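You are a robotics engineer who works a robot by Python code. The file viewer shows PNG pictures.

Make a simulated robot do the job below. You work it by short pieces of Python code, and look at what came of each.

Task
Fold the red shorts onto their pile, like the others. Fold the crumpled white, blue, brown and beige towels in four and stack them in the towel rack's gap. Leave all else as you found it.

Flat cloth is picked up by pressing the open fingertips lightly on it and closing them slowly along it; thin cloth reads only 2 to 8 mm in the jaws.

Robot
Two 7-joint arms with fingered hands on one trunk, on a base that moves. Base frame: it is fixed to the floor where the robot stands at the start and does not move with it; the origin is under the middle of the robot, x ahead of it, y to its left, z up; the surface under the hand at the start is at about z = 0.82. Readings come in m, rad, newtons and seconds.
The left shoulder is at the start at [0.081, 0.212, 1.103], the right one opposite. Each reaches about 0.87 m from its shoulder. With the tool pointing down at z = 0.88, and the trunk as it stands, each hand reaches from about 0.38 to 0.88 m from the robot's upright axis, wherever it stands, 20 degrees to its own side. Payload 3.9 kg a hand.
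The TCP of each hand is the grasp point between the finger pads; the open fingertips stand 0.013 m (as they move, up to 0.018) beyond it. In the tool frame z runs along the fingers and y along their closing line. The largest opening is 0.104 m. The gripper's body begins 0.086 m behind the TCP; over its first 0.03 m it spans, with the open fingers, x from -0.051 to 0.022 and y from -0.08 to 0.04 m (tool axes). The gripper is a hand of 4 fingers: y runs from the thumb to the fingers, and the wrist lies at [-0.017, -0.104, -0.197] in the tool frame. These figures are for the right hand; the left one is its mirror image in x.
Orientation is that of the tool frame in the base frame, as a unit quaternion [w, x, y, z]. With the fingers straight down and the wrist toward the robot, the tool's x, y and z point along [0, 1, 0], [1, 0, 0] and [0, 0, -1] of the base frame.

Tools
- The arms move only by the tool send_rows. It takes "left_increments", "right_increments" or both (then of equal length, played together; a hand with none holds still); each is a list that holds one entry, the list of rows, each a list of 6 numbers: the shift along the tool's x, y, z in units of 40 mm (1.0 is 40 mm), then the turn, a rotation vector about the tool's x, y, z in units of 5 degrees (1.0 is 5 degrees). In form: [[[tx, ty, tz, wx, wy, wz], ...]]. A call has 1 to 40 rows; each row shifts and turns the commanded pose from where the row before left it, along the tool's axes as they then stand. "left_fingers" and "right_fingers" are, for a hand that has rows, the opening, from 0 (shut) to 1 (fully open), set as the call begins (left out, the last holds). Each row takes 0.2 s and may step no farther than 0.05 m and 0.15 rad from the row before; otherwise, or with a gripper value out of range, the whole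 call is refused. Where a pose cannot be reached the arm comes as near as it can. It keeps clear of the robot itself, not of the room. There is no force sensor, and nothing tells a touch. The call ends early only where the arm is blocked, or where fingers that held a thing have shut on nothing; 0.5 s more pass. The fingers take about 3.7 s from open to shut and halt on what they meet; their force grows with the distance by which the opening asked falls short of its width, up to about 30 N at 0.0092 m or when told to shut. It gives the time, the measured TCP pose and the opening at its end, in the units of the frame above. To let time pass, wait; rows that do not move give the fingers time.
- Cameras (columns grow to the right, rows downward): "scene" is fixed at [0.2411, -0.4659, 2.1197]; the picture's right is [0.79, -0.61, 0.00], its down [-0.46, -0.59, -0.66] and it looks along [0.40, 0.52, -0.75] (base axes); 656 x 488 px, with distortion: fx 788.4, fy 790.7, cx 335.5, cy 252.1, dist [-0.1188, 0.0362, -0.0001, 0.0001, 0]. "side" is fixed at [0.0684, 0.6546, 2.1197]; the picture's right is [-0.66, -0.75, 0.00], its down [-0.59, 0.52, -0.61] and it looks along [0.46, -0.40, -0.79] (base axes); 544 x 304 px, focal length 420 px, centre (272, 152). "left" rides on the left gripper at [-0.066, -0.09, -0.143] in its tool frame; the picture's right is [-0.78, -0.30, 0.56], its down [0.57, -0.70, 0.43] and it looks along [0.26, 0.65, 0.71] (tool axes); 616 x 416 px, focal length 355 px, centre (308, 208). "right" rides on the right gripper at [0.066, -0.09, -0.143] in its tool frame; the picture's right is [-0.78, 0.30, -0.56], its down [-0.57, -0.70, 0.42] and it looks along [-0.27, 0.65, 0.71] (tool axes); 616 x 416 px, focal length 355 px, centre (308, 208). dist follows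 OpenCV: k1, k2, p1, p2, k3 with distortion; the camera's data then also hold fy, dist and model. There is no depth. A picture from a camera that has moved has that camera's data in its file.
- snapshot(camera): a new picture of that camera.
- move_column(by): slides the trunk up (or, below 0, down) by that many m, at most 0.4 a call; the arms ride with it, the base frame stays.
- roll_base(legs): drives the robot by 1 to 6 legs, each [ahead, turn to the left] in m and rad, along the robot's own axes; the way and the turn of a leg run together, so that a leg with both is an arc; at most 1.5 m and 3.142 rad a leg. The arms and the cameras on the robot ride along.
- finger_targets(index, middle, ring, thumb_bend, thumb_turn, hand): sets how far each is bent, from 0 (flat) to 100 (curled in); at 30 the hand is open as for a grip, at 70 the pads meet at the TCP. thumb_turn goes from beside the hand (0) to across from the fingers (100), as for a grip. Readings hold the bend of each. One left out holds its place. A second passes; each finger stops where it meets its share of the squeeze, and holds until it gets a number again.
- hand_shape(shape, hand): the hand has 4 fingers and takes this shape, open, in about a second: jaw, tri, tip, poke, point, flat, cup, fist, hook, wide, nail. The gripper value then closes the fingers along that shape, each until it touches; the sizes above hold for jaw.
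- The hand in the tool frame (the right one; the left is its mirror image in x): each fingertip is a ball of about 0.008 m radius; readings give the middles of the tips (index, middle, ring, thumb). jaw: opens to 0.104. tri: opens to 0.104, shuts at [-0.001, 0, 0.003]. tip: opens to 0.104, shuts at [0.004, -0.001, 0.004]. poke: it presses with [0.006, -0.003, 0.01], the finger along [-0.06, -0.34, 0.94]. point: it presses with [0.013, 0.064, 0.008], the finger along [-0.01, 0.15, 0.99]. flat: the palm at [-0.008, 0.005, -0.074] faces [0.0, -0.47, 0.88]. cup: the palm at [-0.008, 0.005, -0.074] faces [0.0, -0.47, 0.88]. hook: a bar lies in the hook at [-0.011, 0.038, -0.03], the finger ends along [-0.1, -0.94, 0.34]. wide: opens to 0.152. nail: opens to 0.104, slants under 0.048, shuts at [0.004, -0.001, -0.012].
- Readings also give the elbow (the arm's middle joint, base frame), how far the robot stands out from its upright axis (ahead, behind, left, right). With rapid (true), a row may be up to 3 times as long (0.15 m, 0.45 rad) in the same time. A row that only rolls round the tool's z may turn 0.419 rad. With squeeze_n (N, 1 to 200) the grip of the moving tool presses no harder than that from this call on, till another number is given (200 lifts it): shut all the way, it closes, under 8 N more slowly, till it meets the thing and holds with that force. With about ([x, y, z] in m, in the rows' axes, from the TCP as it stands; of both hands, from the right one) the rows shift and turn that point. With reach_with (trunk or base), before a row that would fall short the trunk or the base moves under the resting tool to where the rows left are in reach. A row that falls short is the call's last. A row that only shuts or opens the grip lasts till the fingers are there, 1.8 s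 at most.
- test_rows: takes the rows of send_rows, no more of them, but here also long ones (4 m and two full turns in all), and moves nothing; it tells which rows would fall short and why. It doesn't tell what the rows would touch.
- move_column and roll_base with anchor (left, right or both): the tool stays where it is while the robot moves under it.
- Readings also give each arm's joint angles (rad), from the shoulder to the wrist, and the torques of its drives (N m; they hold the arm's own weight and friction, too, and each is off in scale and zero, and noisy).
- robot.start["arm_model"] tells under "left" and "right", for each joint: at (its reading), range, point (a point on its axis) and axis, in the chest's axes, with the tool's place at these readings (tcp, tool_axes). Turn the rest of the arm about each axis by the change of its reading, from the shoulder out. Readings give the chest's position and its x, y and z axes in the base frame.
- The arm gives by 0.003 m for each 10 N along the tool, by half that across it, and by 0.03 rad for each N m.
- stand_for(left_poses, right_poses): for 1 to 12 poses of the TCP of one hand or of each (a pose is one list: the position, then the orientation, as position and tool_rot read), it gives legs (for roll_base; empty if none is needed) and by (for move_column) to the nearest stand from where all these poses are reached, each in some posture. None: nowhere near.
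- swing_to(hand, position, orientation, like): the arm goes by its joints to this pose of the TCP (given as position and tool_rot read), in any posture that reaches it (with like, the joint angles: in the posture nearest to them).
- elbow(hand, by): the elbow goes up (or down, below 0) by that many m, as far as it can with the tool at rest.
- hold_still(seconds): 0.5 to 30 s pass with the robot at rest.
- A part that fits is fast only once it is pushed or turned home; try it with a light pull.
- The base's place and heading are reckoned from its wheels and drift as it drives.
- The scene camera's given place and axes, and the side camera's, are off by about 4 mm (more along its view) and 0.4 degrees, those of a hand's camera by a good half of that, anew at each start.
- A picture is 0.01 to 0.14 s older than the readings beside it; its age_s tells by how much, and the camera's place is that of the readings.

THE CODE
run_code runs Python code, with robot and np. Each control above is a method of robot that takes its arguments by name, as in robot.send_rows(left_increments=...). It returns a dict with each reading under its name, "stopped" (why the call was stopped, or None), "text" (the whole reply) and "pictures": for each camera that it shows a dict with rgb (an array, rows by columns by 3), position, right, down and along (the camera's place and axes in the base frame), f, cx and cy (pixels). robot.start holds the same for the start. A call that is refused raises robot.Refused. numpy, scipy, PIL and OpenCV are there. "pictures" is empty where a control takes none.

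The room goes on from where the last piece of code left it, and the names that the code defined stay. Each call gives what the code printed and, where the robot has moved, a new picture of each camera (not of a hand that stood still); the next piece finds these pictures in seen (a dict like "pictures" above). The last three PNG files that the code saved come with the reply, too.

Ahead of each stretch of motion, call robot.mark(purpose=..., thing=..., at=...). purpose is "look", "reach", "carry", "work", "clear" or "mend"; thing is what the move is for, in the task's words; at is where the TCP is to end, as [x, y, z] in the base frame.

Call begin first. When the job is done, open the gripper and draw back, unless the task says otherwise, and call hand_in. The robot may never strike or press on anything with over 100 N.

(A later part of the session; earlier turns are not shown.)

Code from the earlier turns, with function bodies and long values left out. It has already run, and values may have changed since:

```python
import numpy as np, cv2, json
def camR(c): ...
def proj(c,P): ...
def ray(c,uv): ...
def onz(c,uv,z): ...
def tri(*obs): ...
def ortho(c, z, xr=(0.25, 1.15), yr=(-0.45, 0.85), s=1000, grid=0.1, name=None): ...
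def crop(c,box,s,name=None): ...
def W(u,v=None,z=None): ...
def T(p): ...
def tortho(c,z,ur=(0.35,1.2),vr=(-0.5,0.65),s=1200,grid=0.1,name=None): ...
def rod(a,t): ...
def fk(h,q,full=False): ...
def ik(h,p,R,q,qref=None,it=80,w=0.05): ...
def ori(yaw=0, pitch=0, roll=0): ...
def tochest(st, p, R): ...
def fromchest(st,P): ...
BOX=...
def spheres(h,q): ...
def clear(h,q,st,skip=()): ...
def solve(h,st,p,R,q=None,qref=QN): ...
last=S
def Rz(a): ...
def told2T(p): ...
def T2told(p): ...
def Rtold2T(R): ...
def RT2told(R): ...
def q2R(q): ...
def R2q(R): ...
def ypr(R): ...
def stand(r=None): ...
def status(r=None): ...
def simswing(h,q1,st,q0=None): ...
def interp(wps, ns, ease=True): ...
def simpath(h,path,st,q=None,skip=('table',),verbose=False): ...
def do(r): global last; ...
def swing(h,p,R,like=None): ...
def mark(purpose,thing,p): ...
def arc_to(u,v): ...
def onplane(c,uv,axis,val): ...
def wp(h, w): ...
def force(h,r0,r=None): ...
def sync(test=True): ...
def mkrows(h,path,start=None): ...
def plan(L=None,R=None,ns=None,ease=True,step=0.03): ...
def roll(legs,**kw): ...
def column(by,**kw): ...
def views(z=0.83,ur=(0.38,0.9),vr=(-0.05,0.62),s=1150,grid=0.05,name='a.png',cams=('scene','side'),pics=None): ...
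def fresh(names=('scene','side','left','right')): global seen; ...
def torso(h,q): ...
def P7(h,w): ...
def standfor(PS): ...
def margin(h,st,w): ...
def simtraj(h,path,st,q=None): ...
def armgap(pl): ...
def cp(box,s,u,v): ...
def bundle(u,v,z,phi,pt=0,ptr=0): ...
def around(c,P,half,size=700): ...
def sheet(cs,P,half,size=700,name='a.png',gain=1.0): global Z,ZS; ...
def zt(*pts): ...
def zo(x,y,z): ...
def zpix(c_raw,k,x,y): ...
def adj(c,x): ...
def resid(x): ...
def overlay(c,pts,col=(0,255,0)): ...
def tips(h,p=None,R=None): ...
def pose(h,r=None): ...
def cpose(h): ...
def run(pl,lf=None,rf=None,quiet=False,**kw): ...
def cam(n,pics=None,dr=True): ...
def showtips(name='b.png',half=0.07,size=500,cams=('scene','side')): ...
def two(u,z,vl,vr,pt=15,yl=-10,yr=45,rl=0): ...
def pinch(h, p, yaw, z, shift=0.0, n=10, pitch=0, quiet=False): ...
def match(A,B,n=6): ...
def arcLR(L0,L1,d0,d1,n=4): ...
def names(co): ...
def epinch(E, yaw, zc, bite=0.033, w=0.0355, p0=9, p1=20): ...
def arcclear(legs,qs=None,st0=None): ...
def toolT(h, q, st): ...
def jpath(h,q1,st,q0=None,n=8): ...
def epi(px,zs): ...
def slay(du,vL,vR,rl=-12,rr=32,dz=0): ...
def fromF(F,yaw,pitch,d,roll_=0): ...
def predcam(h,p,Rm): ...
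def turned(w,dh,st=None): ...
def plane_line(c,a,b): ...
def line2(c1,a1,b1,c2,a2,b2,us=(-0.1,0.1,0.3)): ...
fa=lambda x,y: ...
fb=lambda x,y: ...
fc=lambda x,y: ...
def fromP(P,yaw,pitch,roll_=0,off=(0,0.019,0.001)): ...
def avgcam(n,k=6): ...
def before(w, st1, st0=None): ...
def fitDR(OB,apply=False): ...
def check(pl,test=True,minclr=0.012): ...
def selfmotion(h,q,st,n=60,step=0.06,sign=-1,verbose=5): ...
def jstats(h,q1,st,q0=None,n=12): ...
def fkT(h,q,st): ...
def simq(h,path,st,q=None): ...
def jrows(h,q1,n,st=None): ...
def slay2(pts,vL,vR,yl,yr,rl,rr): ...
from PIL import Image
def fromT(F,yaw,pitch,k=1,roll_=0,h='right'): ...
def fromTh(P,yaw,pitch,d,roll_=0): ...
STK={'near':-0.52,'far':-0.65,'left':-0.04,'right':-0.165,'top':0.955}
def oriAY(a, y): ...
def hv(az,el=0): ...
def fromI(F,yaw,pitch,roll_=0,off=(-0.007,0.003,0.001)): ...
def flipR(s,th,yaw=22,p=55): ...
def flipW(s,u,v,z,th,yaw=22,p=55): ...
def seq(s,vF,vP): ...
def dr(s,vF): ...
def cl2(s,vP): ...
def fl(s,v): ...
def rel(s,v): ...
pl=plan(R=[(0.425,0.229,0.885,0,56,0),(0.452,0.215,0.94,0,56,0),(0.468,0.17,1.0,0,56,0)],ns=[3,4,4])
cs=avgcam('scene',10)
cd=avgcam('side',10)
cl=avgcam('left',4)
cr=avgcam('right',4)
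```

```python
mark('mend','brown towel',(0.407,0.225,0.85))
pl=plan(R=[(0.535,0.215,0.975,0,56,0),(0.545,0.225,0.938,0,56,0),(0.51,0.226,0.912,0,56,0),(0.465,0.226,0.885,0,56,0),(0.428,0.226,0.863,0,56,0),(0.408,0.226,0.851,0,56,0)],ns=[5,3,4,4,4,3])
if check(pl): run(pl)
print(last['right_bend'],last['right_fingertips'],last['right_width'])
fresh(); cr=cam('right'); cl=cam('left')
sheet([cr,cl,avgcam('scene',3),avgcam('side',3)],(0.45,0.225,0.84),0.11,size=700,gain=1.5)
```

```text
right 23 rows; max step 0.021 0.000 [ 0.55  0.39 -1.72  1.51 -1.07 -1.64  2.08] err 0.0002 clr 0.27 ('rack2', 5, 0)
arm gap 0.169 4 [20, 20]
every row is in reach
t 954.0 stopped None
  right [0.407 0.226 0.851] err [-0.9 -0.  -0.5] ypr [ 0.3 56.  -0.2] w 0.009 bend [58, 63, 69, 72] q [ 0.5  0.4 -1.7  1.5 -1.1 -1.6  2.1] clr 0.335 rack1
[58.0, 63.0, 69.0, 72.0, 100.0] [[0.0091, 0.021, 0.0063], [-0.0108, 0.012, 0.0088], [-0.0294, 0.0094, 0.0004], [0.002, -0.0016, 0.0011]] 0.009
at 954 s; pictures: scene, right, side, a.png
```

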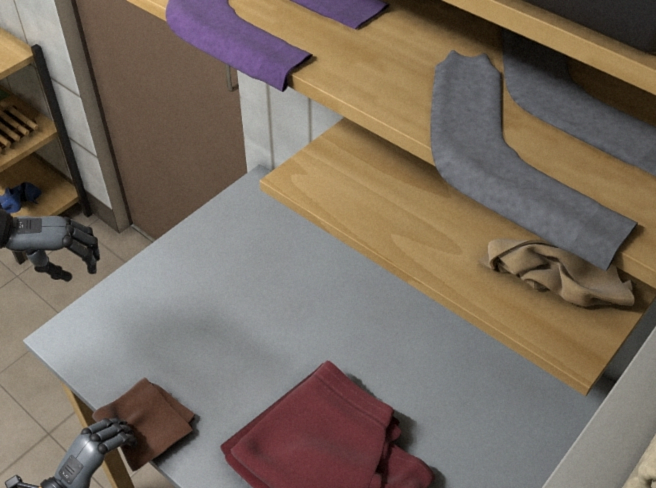

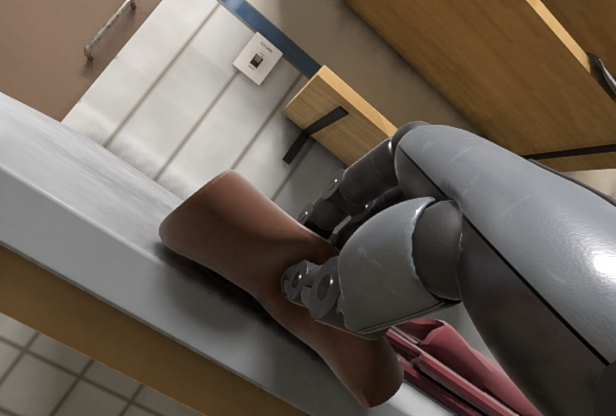

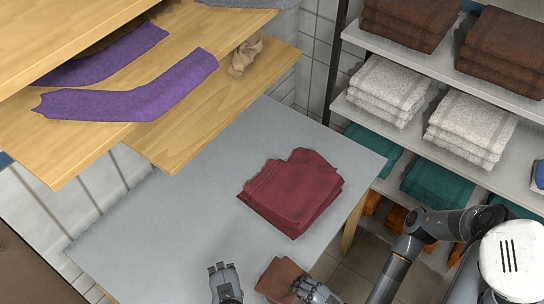

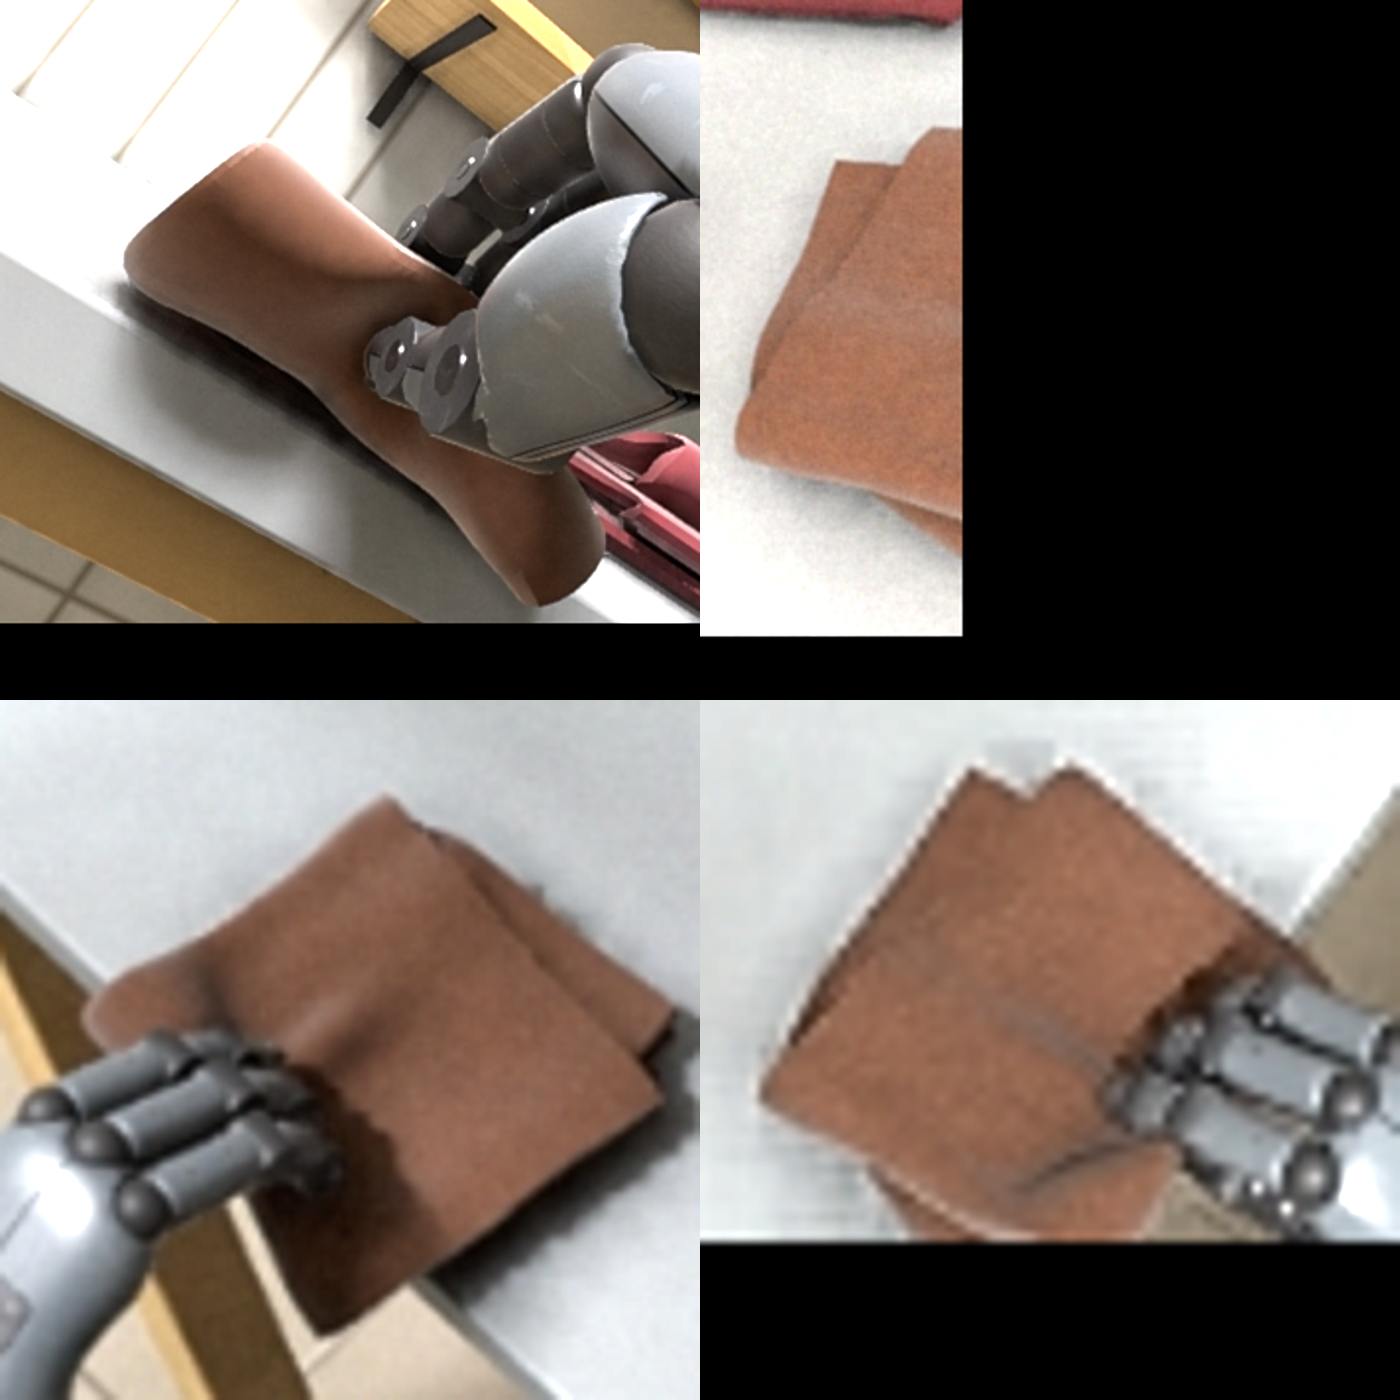

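```python
ims=[ortho(c,0.84,(0.34,0.58),(0.10,0.36),2800,0.02) for c in (avgcam('scene',8),avgcam('side',8),cl)]
im=np.vstack([np.hstack(ims[:2]),np.hstack([ims[2],ims[2]*0])]); Image.fromarray(np.clip(im*1.4,0,255).astype(np.uint8)).save('a.png')
```

```text
at 954 s; pictures: a.png
```

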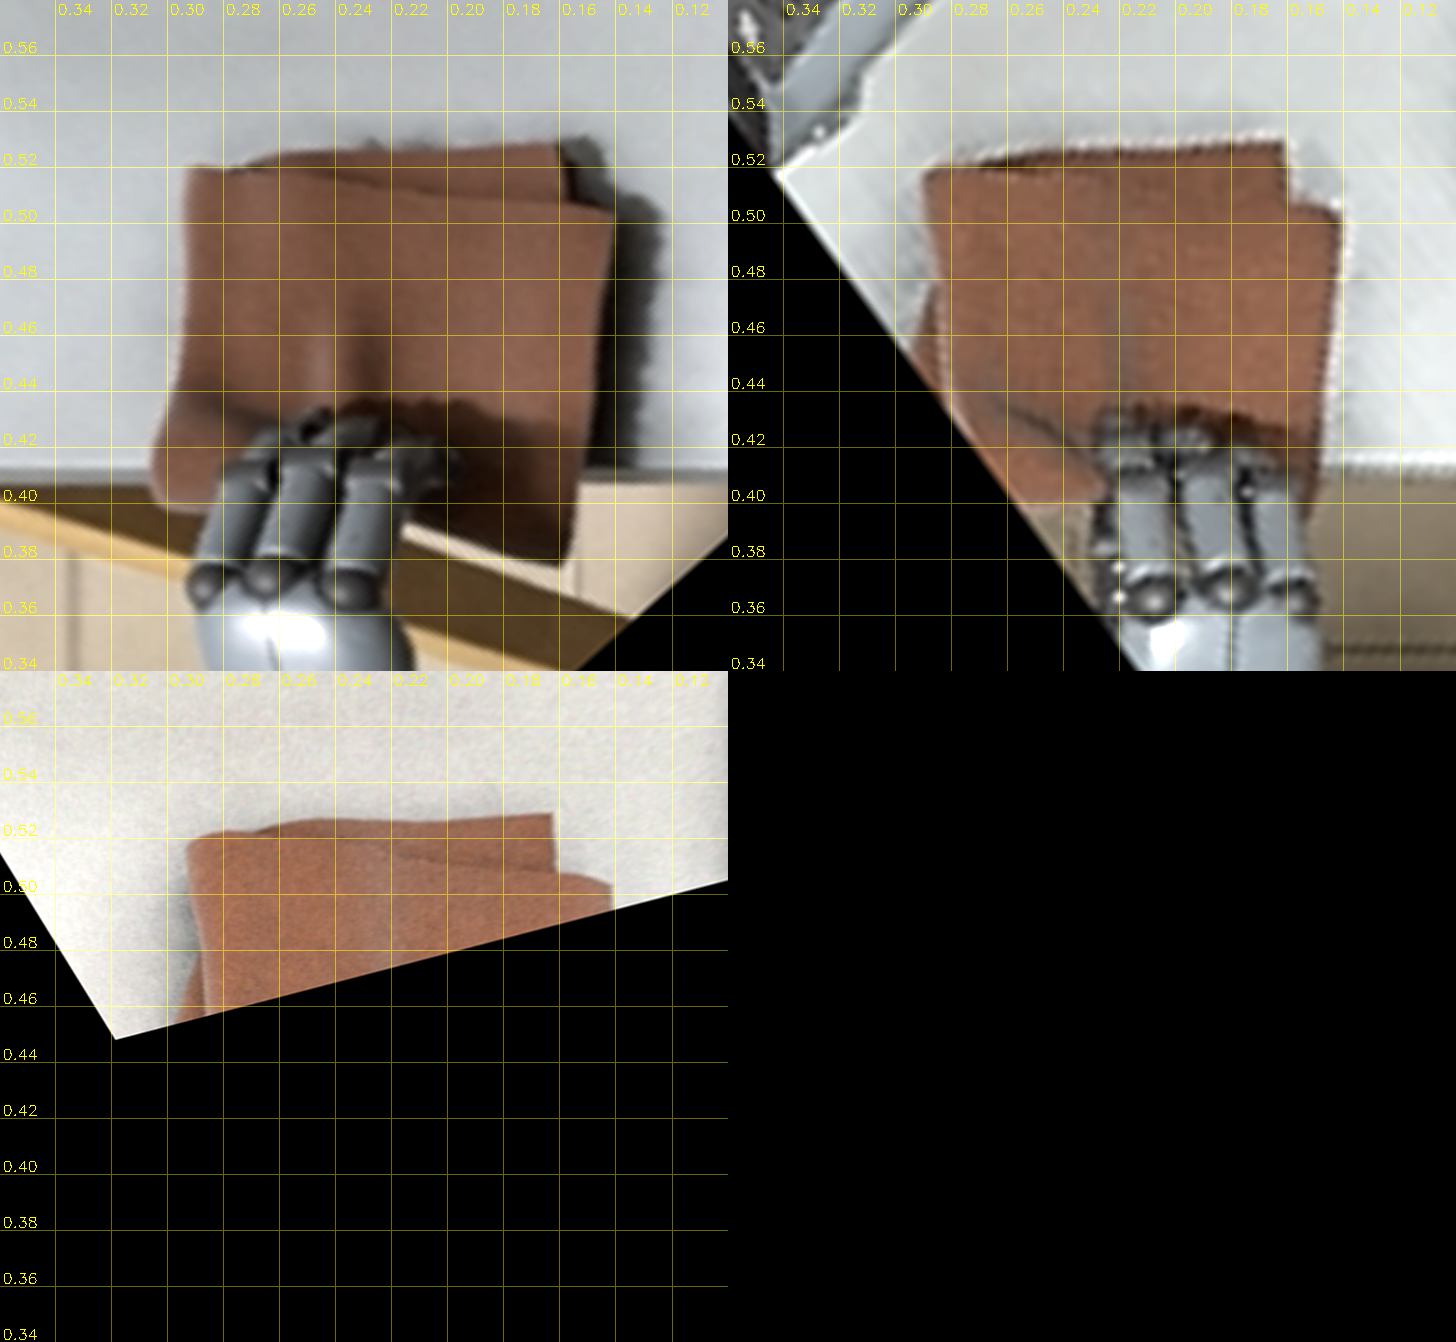

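```python
mark('mend','brown towel',(0.41,0.18,0.83))
pl=plan(R=[fromTh((0.401,0.226,0.824),0,57,0.046),fromTh((0.394,0.226,0.800),0,58,0.074),fromTh((0.388,0.222,0.792),3,58,0.091),fromTh((0.388,0.172,0.792),22,58,0.091)],
        L=[(0.47,0.39,1.04,-34,28,0),(0.43,0.385,0.96,-30,42,0),fromTh((0.378,0.365,0.835),-26,54,0.091),fromTh((0.386,0.305,0.793),-22,58,0.091)],ns=[5,5,5,6])
if check(pl): run(pl,rf=0.72,lf=0.72)
print(tips('left').round(3),tips('right').round(3))
fresh(); cl=cam('left');cr=cam('right')
sheet([cl,cr],(0.40,0.228,0.83),0.10,size=750,gain=1.5)
views(z=0.84,ur=(0.32,0.60),vr=(0.08,0.38),s=2300,name='b.png',grid=0.02)
```

```text
left 21 rows; max step 0.022 0.055 [-0.64 -0.11 -0.05  1.99  1.94 -0.63 -2.03] err 0.0002 clr 0.312 ('low', 19, 0)
right 21 rows; max step 0.010 0.072 [ 0.69  0.69 -1.89  1.58 -1.28 -1.38  2.42] err 0.0001 clr 0.27 ('rack2', 5, 20)
arm gap 0.04 16 [21, 21]
every row is in reach
t 958.8 stopped None
  left [0.407 0.297 0.833] err [-0.1  0.1  0.7] ypr [-22.   58.   -0.1] w 0.0729 bend [41, 41, 41, 42] q [-0.6  0.1 -0.1  2.   2.2 -0.5 -2.2] clr 0.479 low
  right [0.407 0.18  0.832] err [-1.3 -0.3  0.4] ypr [21.8 58.   0. ] w 0.0737 bend [41, 42, 41, 42] q [ 0.7  0.7 -1.9  1.6 -1.3 -1.4  2.4] clr 0.269 rack2
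[[0.427 0.277 0.869]
 [0.437 0.297 0.87 ]
 [0.442 0.318 0.872]
 [0.386 0.304 0.791]] [[0.428 0.201 0.867]
 [0.437 0.179 0.868]
 [0.443 0.16  0.87 ]
 [0.387 0.172 0.792]]
at 959 s; pictures: scene, right, left, side, a.png, b.png
```

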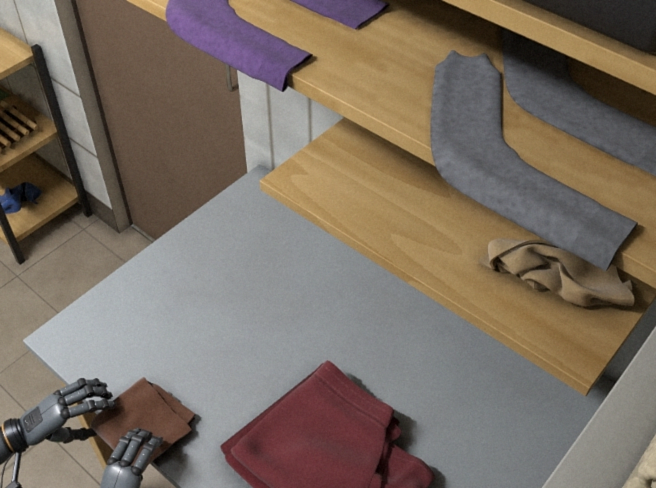

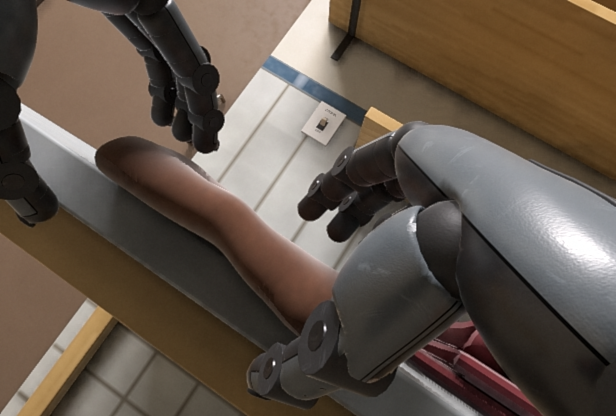

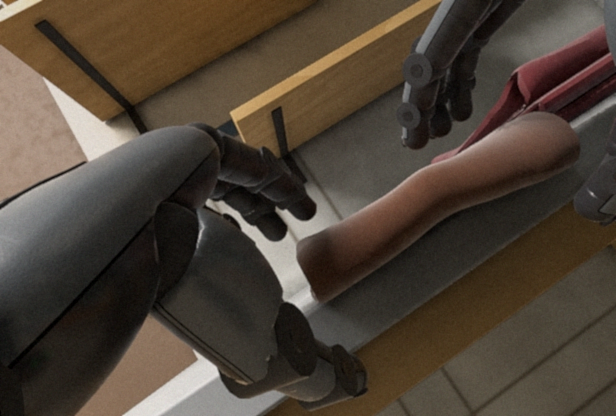

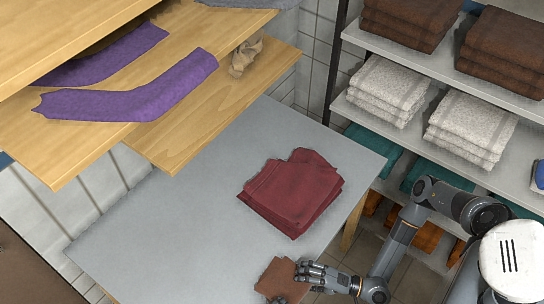

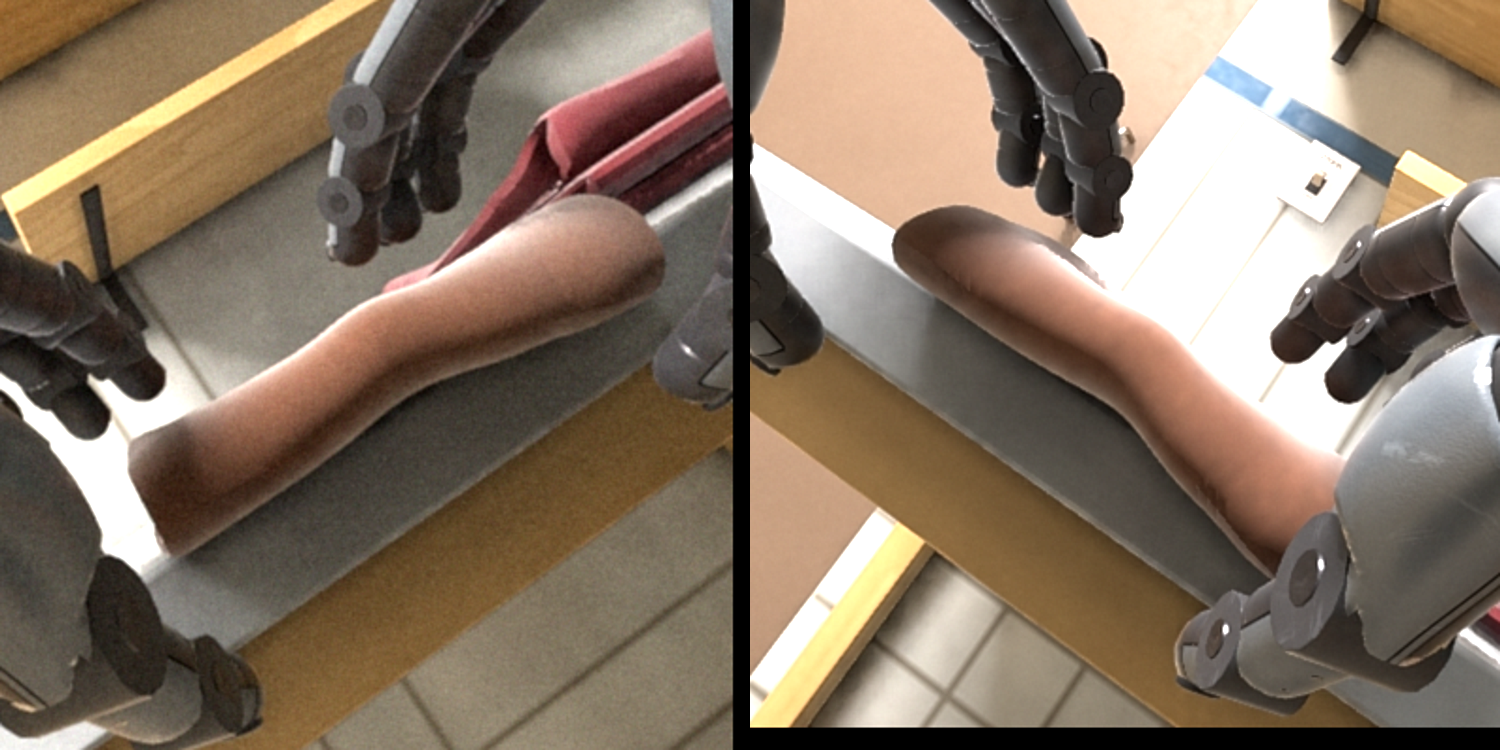

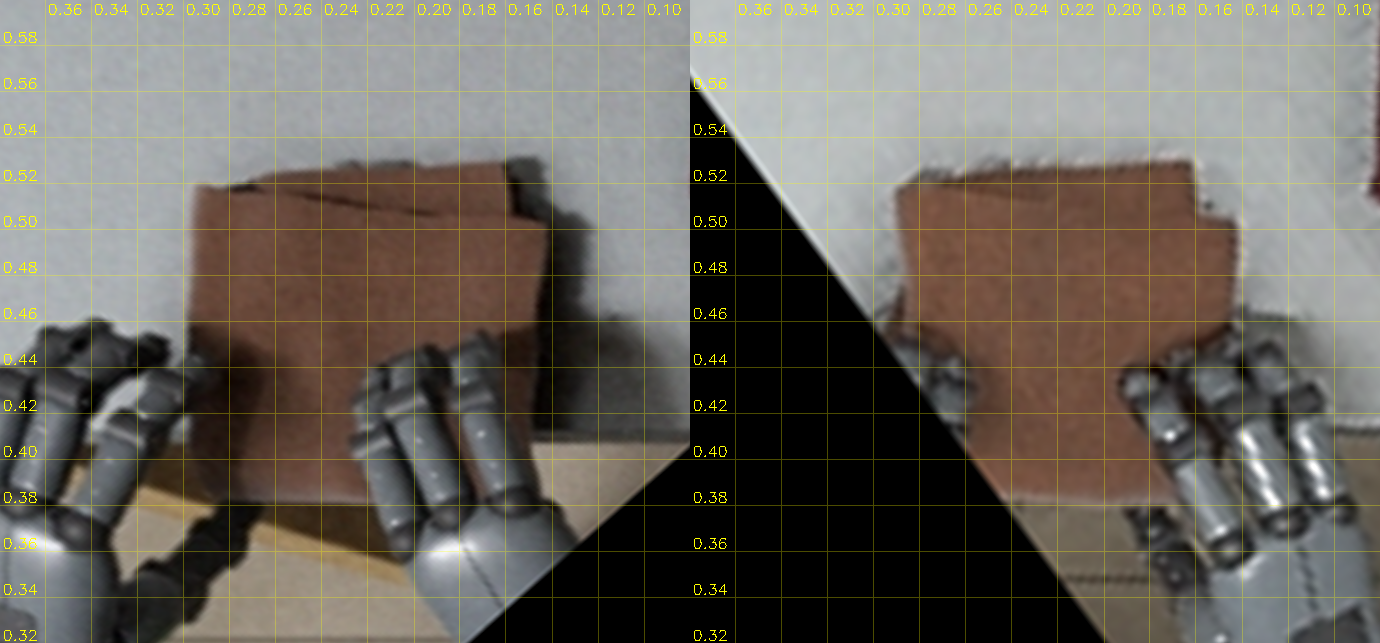

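```python
def cl3(s,vP):
    y=22*s; o=lambda d,p:-s*(d-0.02)*np.cos(np.radians(p))*np.sin(np.radians(22))
    return [fromTh((u,vP+o(d,p),z),y,p,d) for u,z,p,d in [(0.396,0.797,58,0.074),(0.400,0.822,58,0.046),(0.406,0.842,57,0.02),(0.406,0.842,57,0.02)]]
pl=plan(R=cl3(1,0.181),L=cl3(-1,0.271),ns=[3,5,5,2],ease=False)
mark('reach','brown towel',pl['right'][-1][0])
if check(pl): run(pl,lf=0,rf=0)
print(last['left_fingertips'],last['right_fingertips'])
fresh(); cl=cam('left');cr=cam('right')
sheet([cl,cr],(0.40,0.228,0.84),0.09,size=750,gain=1.6)
```

```text
left 15 rows; max step 0.009 0.005 [-0.6   0.14 -0.22  2.04  2.21 -0.35 -2.18] err 0.0002 clr 0.469 ('low', 19, 11)
right 15 rows; max step 0.004 0.005 [ 0.71  0.73 -1.87  1.67 -1.26 -1.36  2.36] err 0.0 clr 0.257 ('rack2', 5, 12)
arm gap 0.035 12 [21, 21]
every row is in reach
t 962.2 stopped None
  left [0.409 0.27  0.852] err [-0.2  0.8  0.3] ypr [-22.2  56.9   0.1] w 0.0 bend [68, 70, 71, 65] q [-0.6  0.1 -0.2  2.   2.2 -0.3 -2.1] clr 0.463 low
  right [0.409 0.183 0.851] err [-0.6  0.4 -0.3] ypr [21.4 56.8  0.4] w 0.0 bend [68, 70, 72, 65] q [ 0.7  0.7 -1.9  1.7 -1.2 -1.4  2.4] clr 0.259 rack2
[[-0.0074, 0.0041, 0.0051], [0.0116, 0.0058, 0.0052], [0.0293, 0.0008, 0.0011], [-0.0004, -0.016, 0.0028]] [[0.0071, 0.0046, 0.0049], [-0.0114, 0.0059, 0.0051], [-0.0291, -0.0005, 0.0006], [0.0001, -0.0169, 0.0042]]
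at 962 s; pictures: scene, right, left, side, a.png
```

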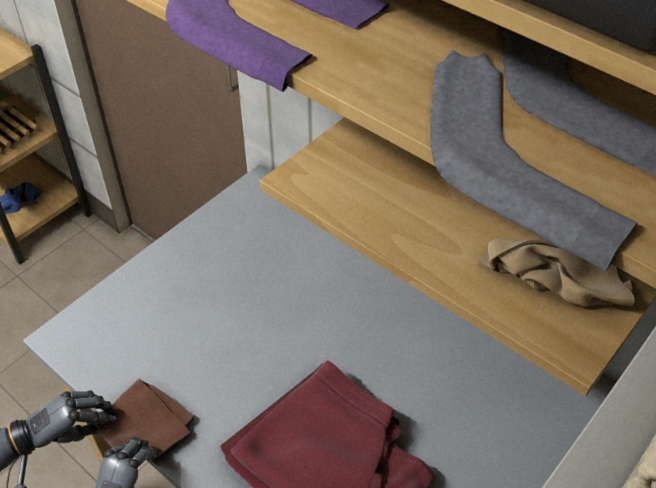

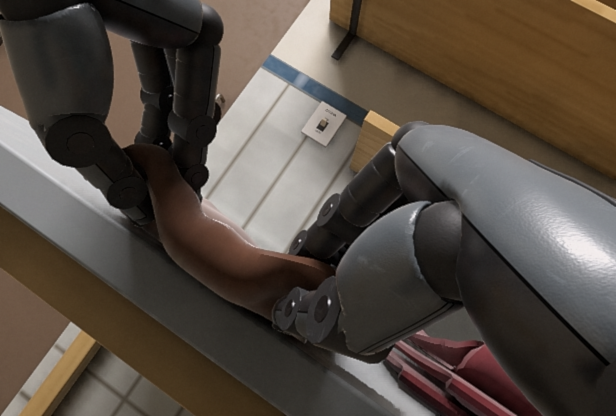

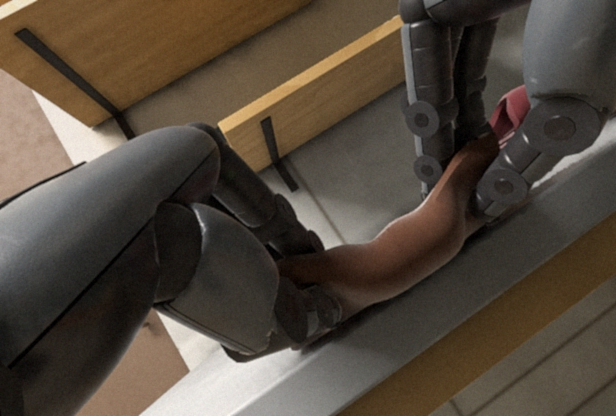

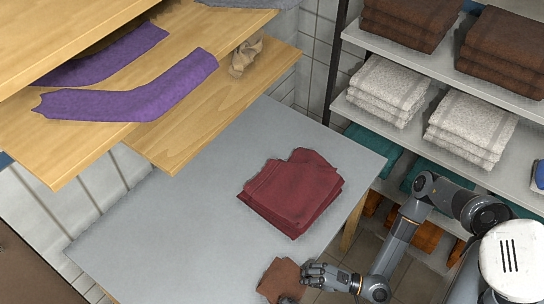

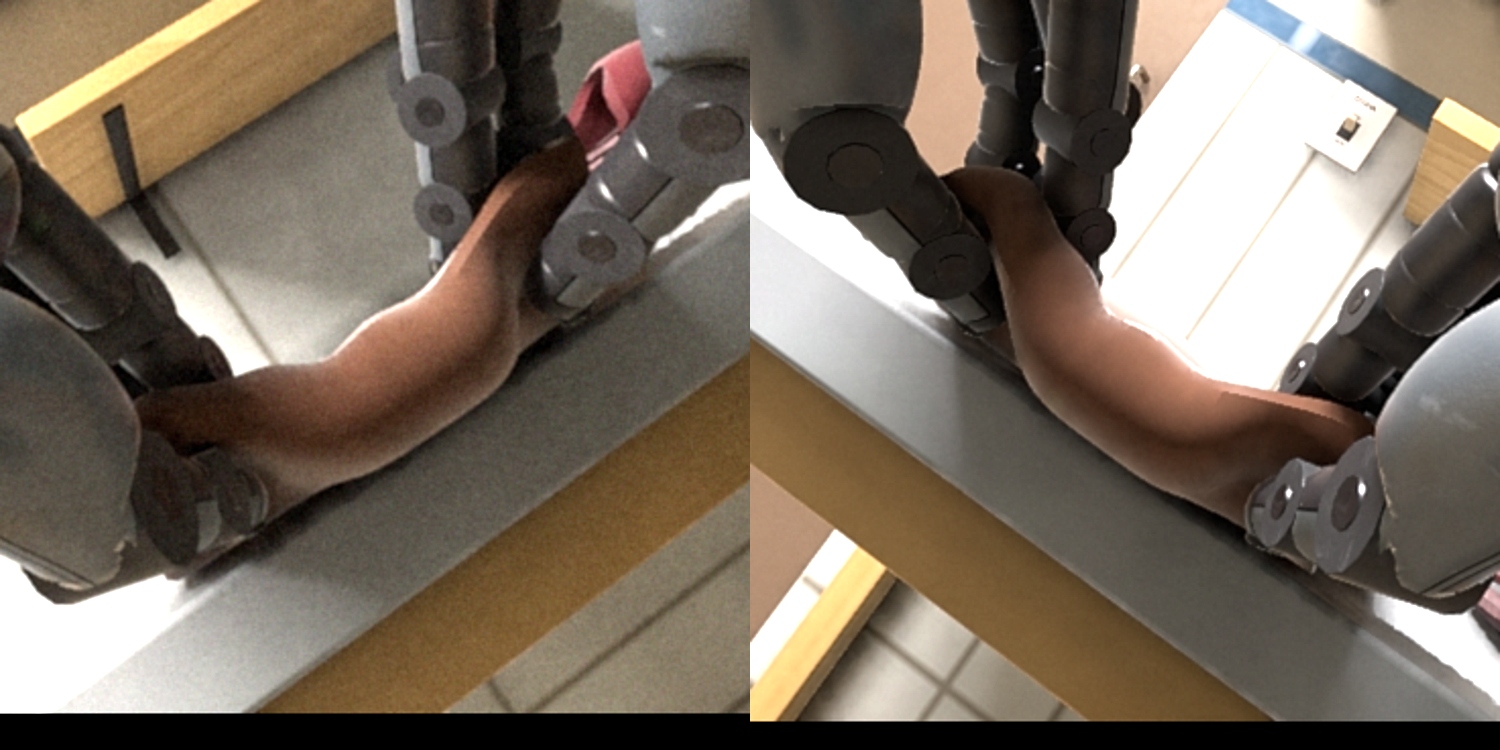

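```python
def two(u,vm,z,p=57,sep=0.098,head=0,yaw=22):
    # both TCPs about the midpoint (u,vm), facing 'head'; p is the pitch of the pair
    out={}
    for h,s in (('right',1),('left',-1)):
        Rm=Rz(head)@flipR(s,57-p,yaw,57); P=np.array([u,vm,z])+Rz(head)@np.array([0,-s*sep/2,0])
        out[h]=tuple(float(x) for x in P)+tuple(float(x) for x in ypr(Rm))
    return out
def plan2(ws,ns=None,ease=True): return plan(L=[w['left'] for w in ws],R=[w['right'] for w in ws],ns=ns,ease=ease)
pl=plan2([two(0.425,0.226,0.89,56,0.094),two(0.455,0.215,0.96,54),two(0.48,0.17,1.06,52)],ns=[4,5,7])
mark('carry','brown towel',pl['right'][-1][0])
simpath('left',pl['left'][::2],stand(),verbose=True)
if check(pl): run(pl)
print(last['left_fingertips'],last['right_fingertips'])
fresh(); cl=cam('left');cr=cam('right')
sheet([cl,cr,avgcam('scene',4),avgcam('side',4)],(0.51,0.17,1.02),0.11,size=700,gain=1.6)
```

```text
0 [0.412 0.27  0.858] [-0.6   0.15 -0.23  2.06  2.18 -0.32 -2.14] 0.0 (np.float64(0.463), 'low', 19)
1 [0.42  0.273 0.879] [-0.56  0.25 -0.27  2.13  2.17 -0.2  -2.05] 0.0001 (np.float64(0.447), 'low', 19)
2 [0.43  0.273 0.902] [-0.49  0.4  -0.33  2.2   2.18 -0.03 -1.96] 0.0002 (np.float64(0.428), 'low', 19)
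3 [0.443 0.269 0.931] [-0.36  0.59 -0.4   2.27  2.28  0.19 -1.9 ] 0.0001 (np.float64(0.405), 'low', 19)
4 [0.455 0.264 0.96 ] [-0.24  0.73 -0.44  2.32  2.43  0.34 -1.92] 0.0001 (np.float64(0.384), 'low', 19)
5 [0.464 0.253 0.992] [-0.11  0.81 -0.47  2.37  2.59  0.48 -1.96] 0.0001 (np.float64(0.366), 'low', 19)
6 [0.472 0.237 1.027] [ 0.02  0.85 -0.49  2.4   2.75  0.61 -2.03] 0.0001 (np.float64(0.35), 'low', 19)
7 [0.478 0.223 1.053] [ 0.16  0.88 -0.53  2.42  2.83  0.72 -2.03] 0.0013 (np.float64(0.341), 'low', 19)
left 16 rows; max step 0.020 0.008 [ 0.23  0.92 -0.58  2.43  2.83  0.77 -1.97] err 0.0031 clr 0.339 ('low', 19, 15)
right 16 rows; max step 0.020 0.008 [ 1.04  1.31 -1.71  2.27 -0.89 -1.03  2.24] err 0.0002 clr 0.139 ('rack2', 5, 15)
arm gap 0.037 0 [21, 21]
every row is in reach
t 966.0 stopped None
  left [0.48  0.218 1.061] err [ 0.3 -0.7  0.6] ypr [-19.8  52.4  -2.9] w 0.0 bend [68, 70, 71, 66] q [ 0.3  1.  -0.6  2.4  2.9  0.8 -1.9] clr 0.332 low
  right [0.48  0.123 1.06 ] err [-0.2  2.1  0.3] ypr [19.5 52.5  3.3] w 0.0 bend [68, 70, 72, 65] q [ 1.   1.3 -1.7  2.3 -0.9 -1.   2.2] clr 0.14 rack2
[[-0.0074, 0.0041, 0.0051], [0.0116, 0.0058, 0.0052], [0.0293, 0.0008, 0.0011], [-0.0004, -0.016, 0.0028]] [[0.0071, 0.0046, 0.0049], [-0.0114, 0.0059, 0.0051], [-0.0292, 0.0008, 0.0009], [0.0001, -0.0169, 0.0042]]
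at 968 s; pictures: scene, right, left, side, a.png
```

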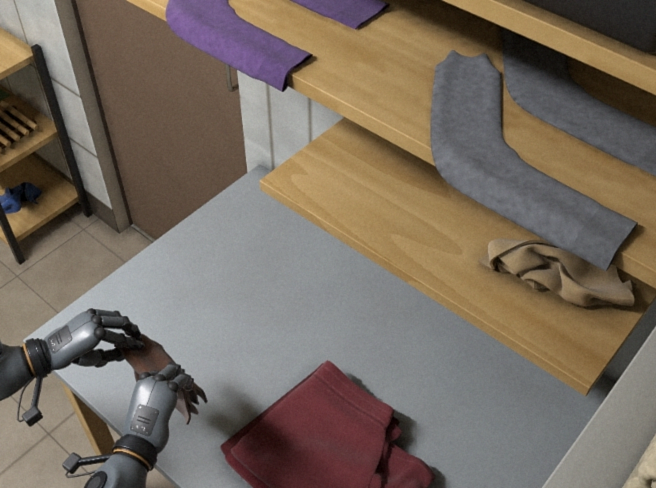

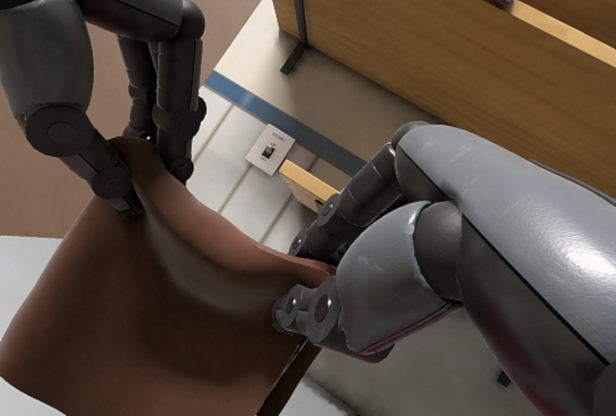

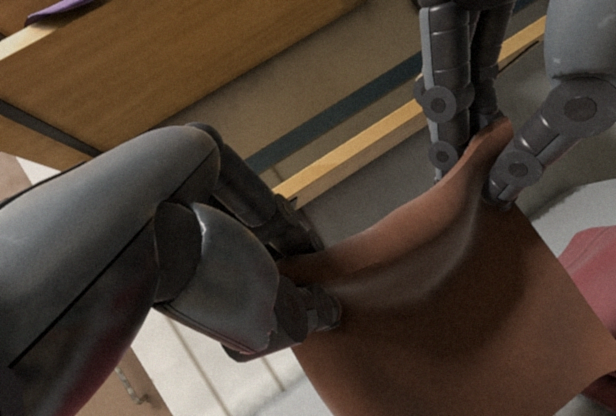

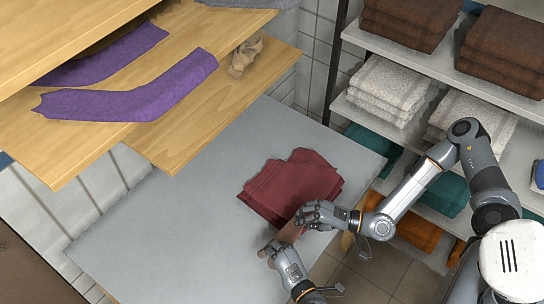

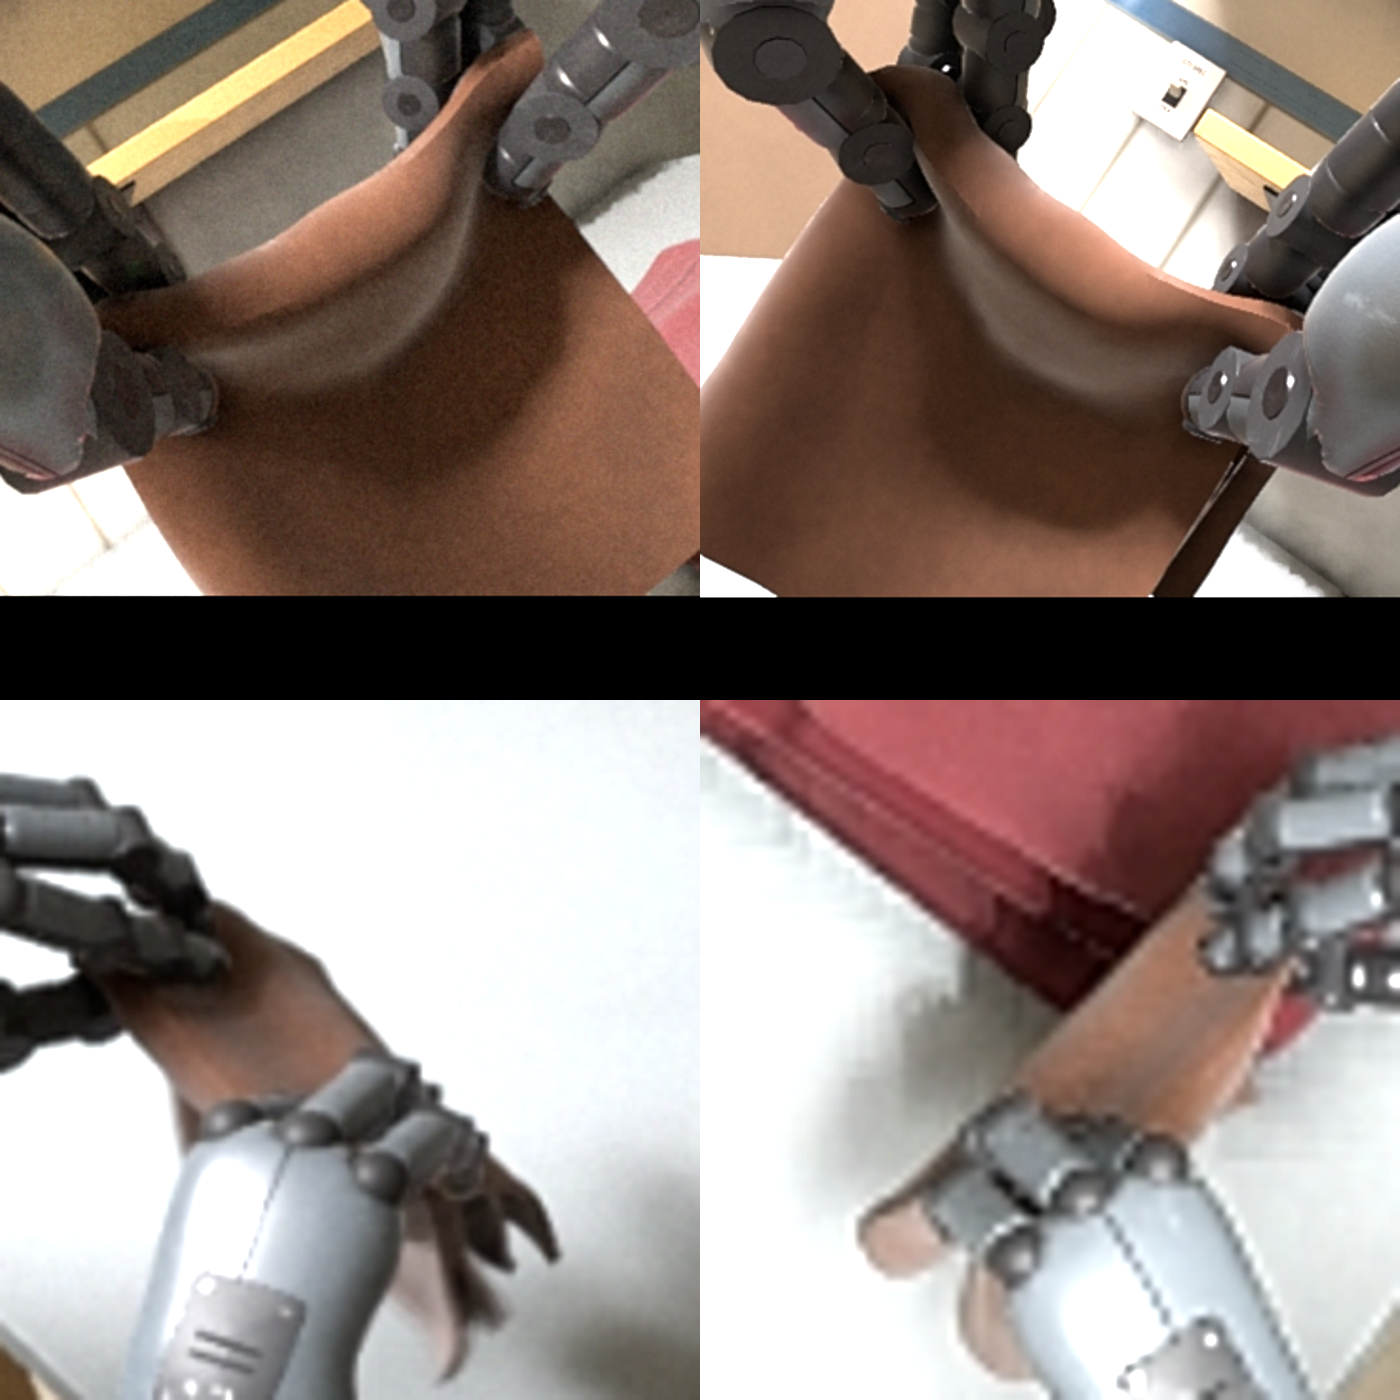

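```python
print(STK); print(np.round(robot.start['arm_model']['left']['range'],2)); print(BOX)
def rackpath(uc=-0.102):
    return [two(uc,v,z,p,0.098,-90) for v,z,p in [(-0.42,1.085,57),(-0.53,1.088,58),(-0.632,1.085,58),(-0.628,1.068,56),(-0.605,1.048,52),(-0.578,1.022,47),(-0.555,0.998,42),(-0.54,0.982,38)]]
st0=stand()
for bu,hd in [(-0.038,-88),(-0.038,-95),(-0.07,-90),(-0.09,-90)]:
    st=(bu,st0[1],hd,st0[3]); ws=rackpath()
    for h in ('left','right'):
        p,Rm=pose(h); dh=hd-st0[2]
        p0=np.array([bu,st0[1],0])+Rz(dh)@(p-np.array([st0[0],st0[1],0])); start=(p0,Rz(dh)@Rm)
        path=interp([start]+[wp(h,w[h]) for w in ws],[5]+[3]*(len(ws)-1),False)
        q,e,wc=simpath(h,path[:11],st); q2,e2,wc2=simpath(h,path,st)
        print(bu,hd,h,q.round(1),e,q2.round(1),e2,wc2)
```

```text
{'near': -0.52, 'far': -0.65, 'left': -0.04, 'right': -0.165, 'top': 0.955}
[[-1.15  2.97]
 [-0.4   2.57]
 [-2.57  2.57]
 [ 0.03  2.51]
 [-2.86  2.86]
 [-2.01  2.01]
 [-3.    3.  ]]
{'table': ((0.42, -0.415, 0.74), (1.115, 0.565, 0.82)), 'low': ((0.822, -0.412, 1.133), (1.12, 0.256, 1.158)), 'sock': ((0.72, -0.42, 1.46), (1.12, 0.6, 1.51)), 'top': ((0.74, -0.42, 1.78), (1.12, 0.6, 1.85)), 'wall': ((1.115, -1, 0), (1.3, 0.7, 2.2)), 'rack1': ((-0.33, -0.9, 0.858), (0.76, -0.478, 0.889)), 'rack2': ((-0.33, -0.9, 1.205), (0.75, -0.475, 1.24)), 'rack3': ((-0.33, -0.9, 1.56), (0.75, -0.475, 1.61)), 'post': ((0.73, -0.52, 0), (0.79, -0.465, 2)), 'post2': ((-0.37, -0.52, 0), (-0.3, -0.465, 2)), 'stackW': ((0.08, -0.78, 0.887), (0.72, -0.52, 1.01)), 'stackB': ((-0.3, -0.85, 1.24), (0.72, -0.53, 1.42))}
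-0.038 -88 left [ 1.   0.4 -0.7  1.1  2.7  0.2 -1.9] 0.0007 [ 1.6  0.6 -1.8  1.4  2.8  0.6 -0.9] 0.0638 (np.float64(0.013), 'rack2', 13, 10)
-0.038 -88 right [ 1.2  0.9 -1.4  1.1 -1.5 -0.4  3. ] 0.0274 [ 0.9  1.  -1.4  1.4 -0.9 -0.3  2.5] 0.0274 (np.float64(-0.039), 'post2', 13, 10)
-0.038 -95 left [ 0.9  0.6 -0.6  1.3  2.8  0.3 -1.9] 0.0001 [ 1.5  0.8 -1.8  1.6  2.8  0.7 -0.9] 0.0598 (np.float64(0.013), 'rack2', 13, 10)
-0.038 -95 right [ 1.3  0.7 -1.5  0.9 -1.6 -0.4  3. ] 0.0742 [ 1.   0.8 -1.4  1.3 -0.9 -0.3  2.5] 0.0758 (np.float64(-0.037), 'post2', 13, 10)
-0.07 -90 left [ 1.   0.5 -0.7  1.2  2.8  0.3 -1.8] 0.0013 [ 1.6  0.7 -1.9  1.5  2.8  0.7 -0.8] 0.0401 (np.float64(0.013), 'rack2', 13, 10)
-0.07 -90 right [ 1.2  0.8 -1.5  1.  -1.3 -0.5  3. ] 0.0048 [ 1.1  0.9 -1.6  1.4 -0.8 -0.4  2.5] 0.0048 (np.float64(-0.039), 'post2', 13, 10)
-0.09 -90 left [ 0.9  0.6 -0.7  1.2  2.8  0.2 -1.8] 0.0017 [ 1.6  0.8 -1.9  1.6  2.8  0.7 -0.7] 0.026 (np.float64(0.013), 'rack2', 13, 10)
-0.09 -90 right [ 1.3  0.8 -1.6  1.  -1.2 -0.5  2.9] 0.0001 [ 1.2  0.9 -1.7  1.4 -0.7 -0.5  2.6] 0.0002 (np.float64(-0.039), 'post2', 13, 10)
at 968 s; pictures: none, as the robot has not moved
```

```python
def rel2(fw,lat,z,p,hd=0,sep=0.098,yaw=22):
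    st=stand(); c=np.array([st[0],st[1],0])+Rz(st[2])@np.array([fw,lat,0]); return two(c[0],c[1],z,p,sep,st[2]+hd,yaw)
def tst(pl):
    r=robot.test_rows(**{h+'_increments':[mkrows(h,p)] for h,p in pl.items()}); t=r['text']; return r,t[:600]
RP=[(-0.42,1.085,57),(-0.53,1.088,58),(-0.632,1.085,58),(-0.628,1.068,56),(-0.605,1.048,52),(-0.578,1.022,47),(-0.555,0.998,42),(-0.54,0.982,38)]
for adv in (0,0.1):
    pl=plan2([rel2(0.189-v-adv,-0.03,z,p) for v,z,p in RP],ns=[4,4,4,2,2,2,2,2])
    r,t=tst(pl); print(adv,t)
print([k for k in r.keys()])
```

```text
0 left hand would fall short: row 21, 22 (row 21: joint 5 at its end (1 is at the shoulder); short by 0.013 m and 0.052 rad; another posture of the arm reaches the last pose; with reach_with the robot looks for a place from which the rows are in reach)
left fingertips at the last pose, as now bent (base frame): [[0.651, 0.323, 0.982], [0.655, 0.341, 0.981], [0.652, 0.36, 0.978], [0.635, 0.332, 0.97]]
right fingertips at the last pose, as now bent (base frame): [[0.659, 0.237, 0.981], [0.669, 0.222, 0.98], [0.673, 0.203, 0.978], [0.647, 0.223, 0.968]]
0.1 left hand would fall short: row 20, 21, 22 (row 20: joint 5 at its end (1 is at the shoulder); short by 0.013 m and 0.035 rad; another posture of the arm reaches the last pose; with reach_with the robot looks for a place from which the rows are in reach)
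left fingertips at the last pose, as now bent (base frame): [[0.553, 0.305, 0.982], [0.557, 0.322, 0.981], [0.554, 0.341, 0.978], [0.537, 0.313, 0.97]]
right fingertips at the last pose, as now bent (base frame): [[0.561, 0.218, 0.981], [0.571, 0.203, 0.98], [0.575, 0.185, 0.978], [0.548, 0.204, 0.968]]
['stopped', 'text', 'left hand would fall short', 'left fingertips at the last pose, as now bent (base frame)', 'right fingertips at the last pose, as now bent (base frame)', 'pictures']
at 969 s; pictures: scene, side
```

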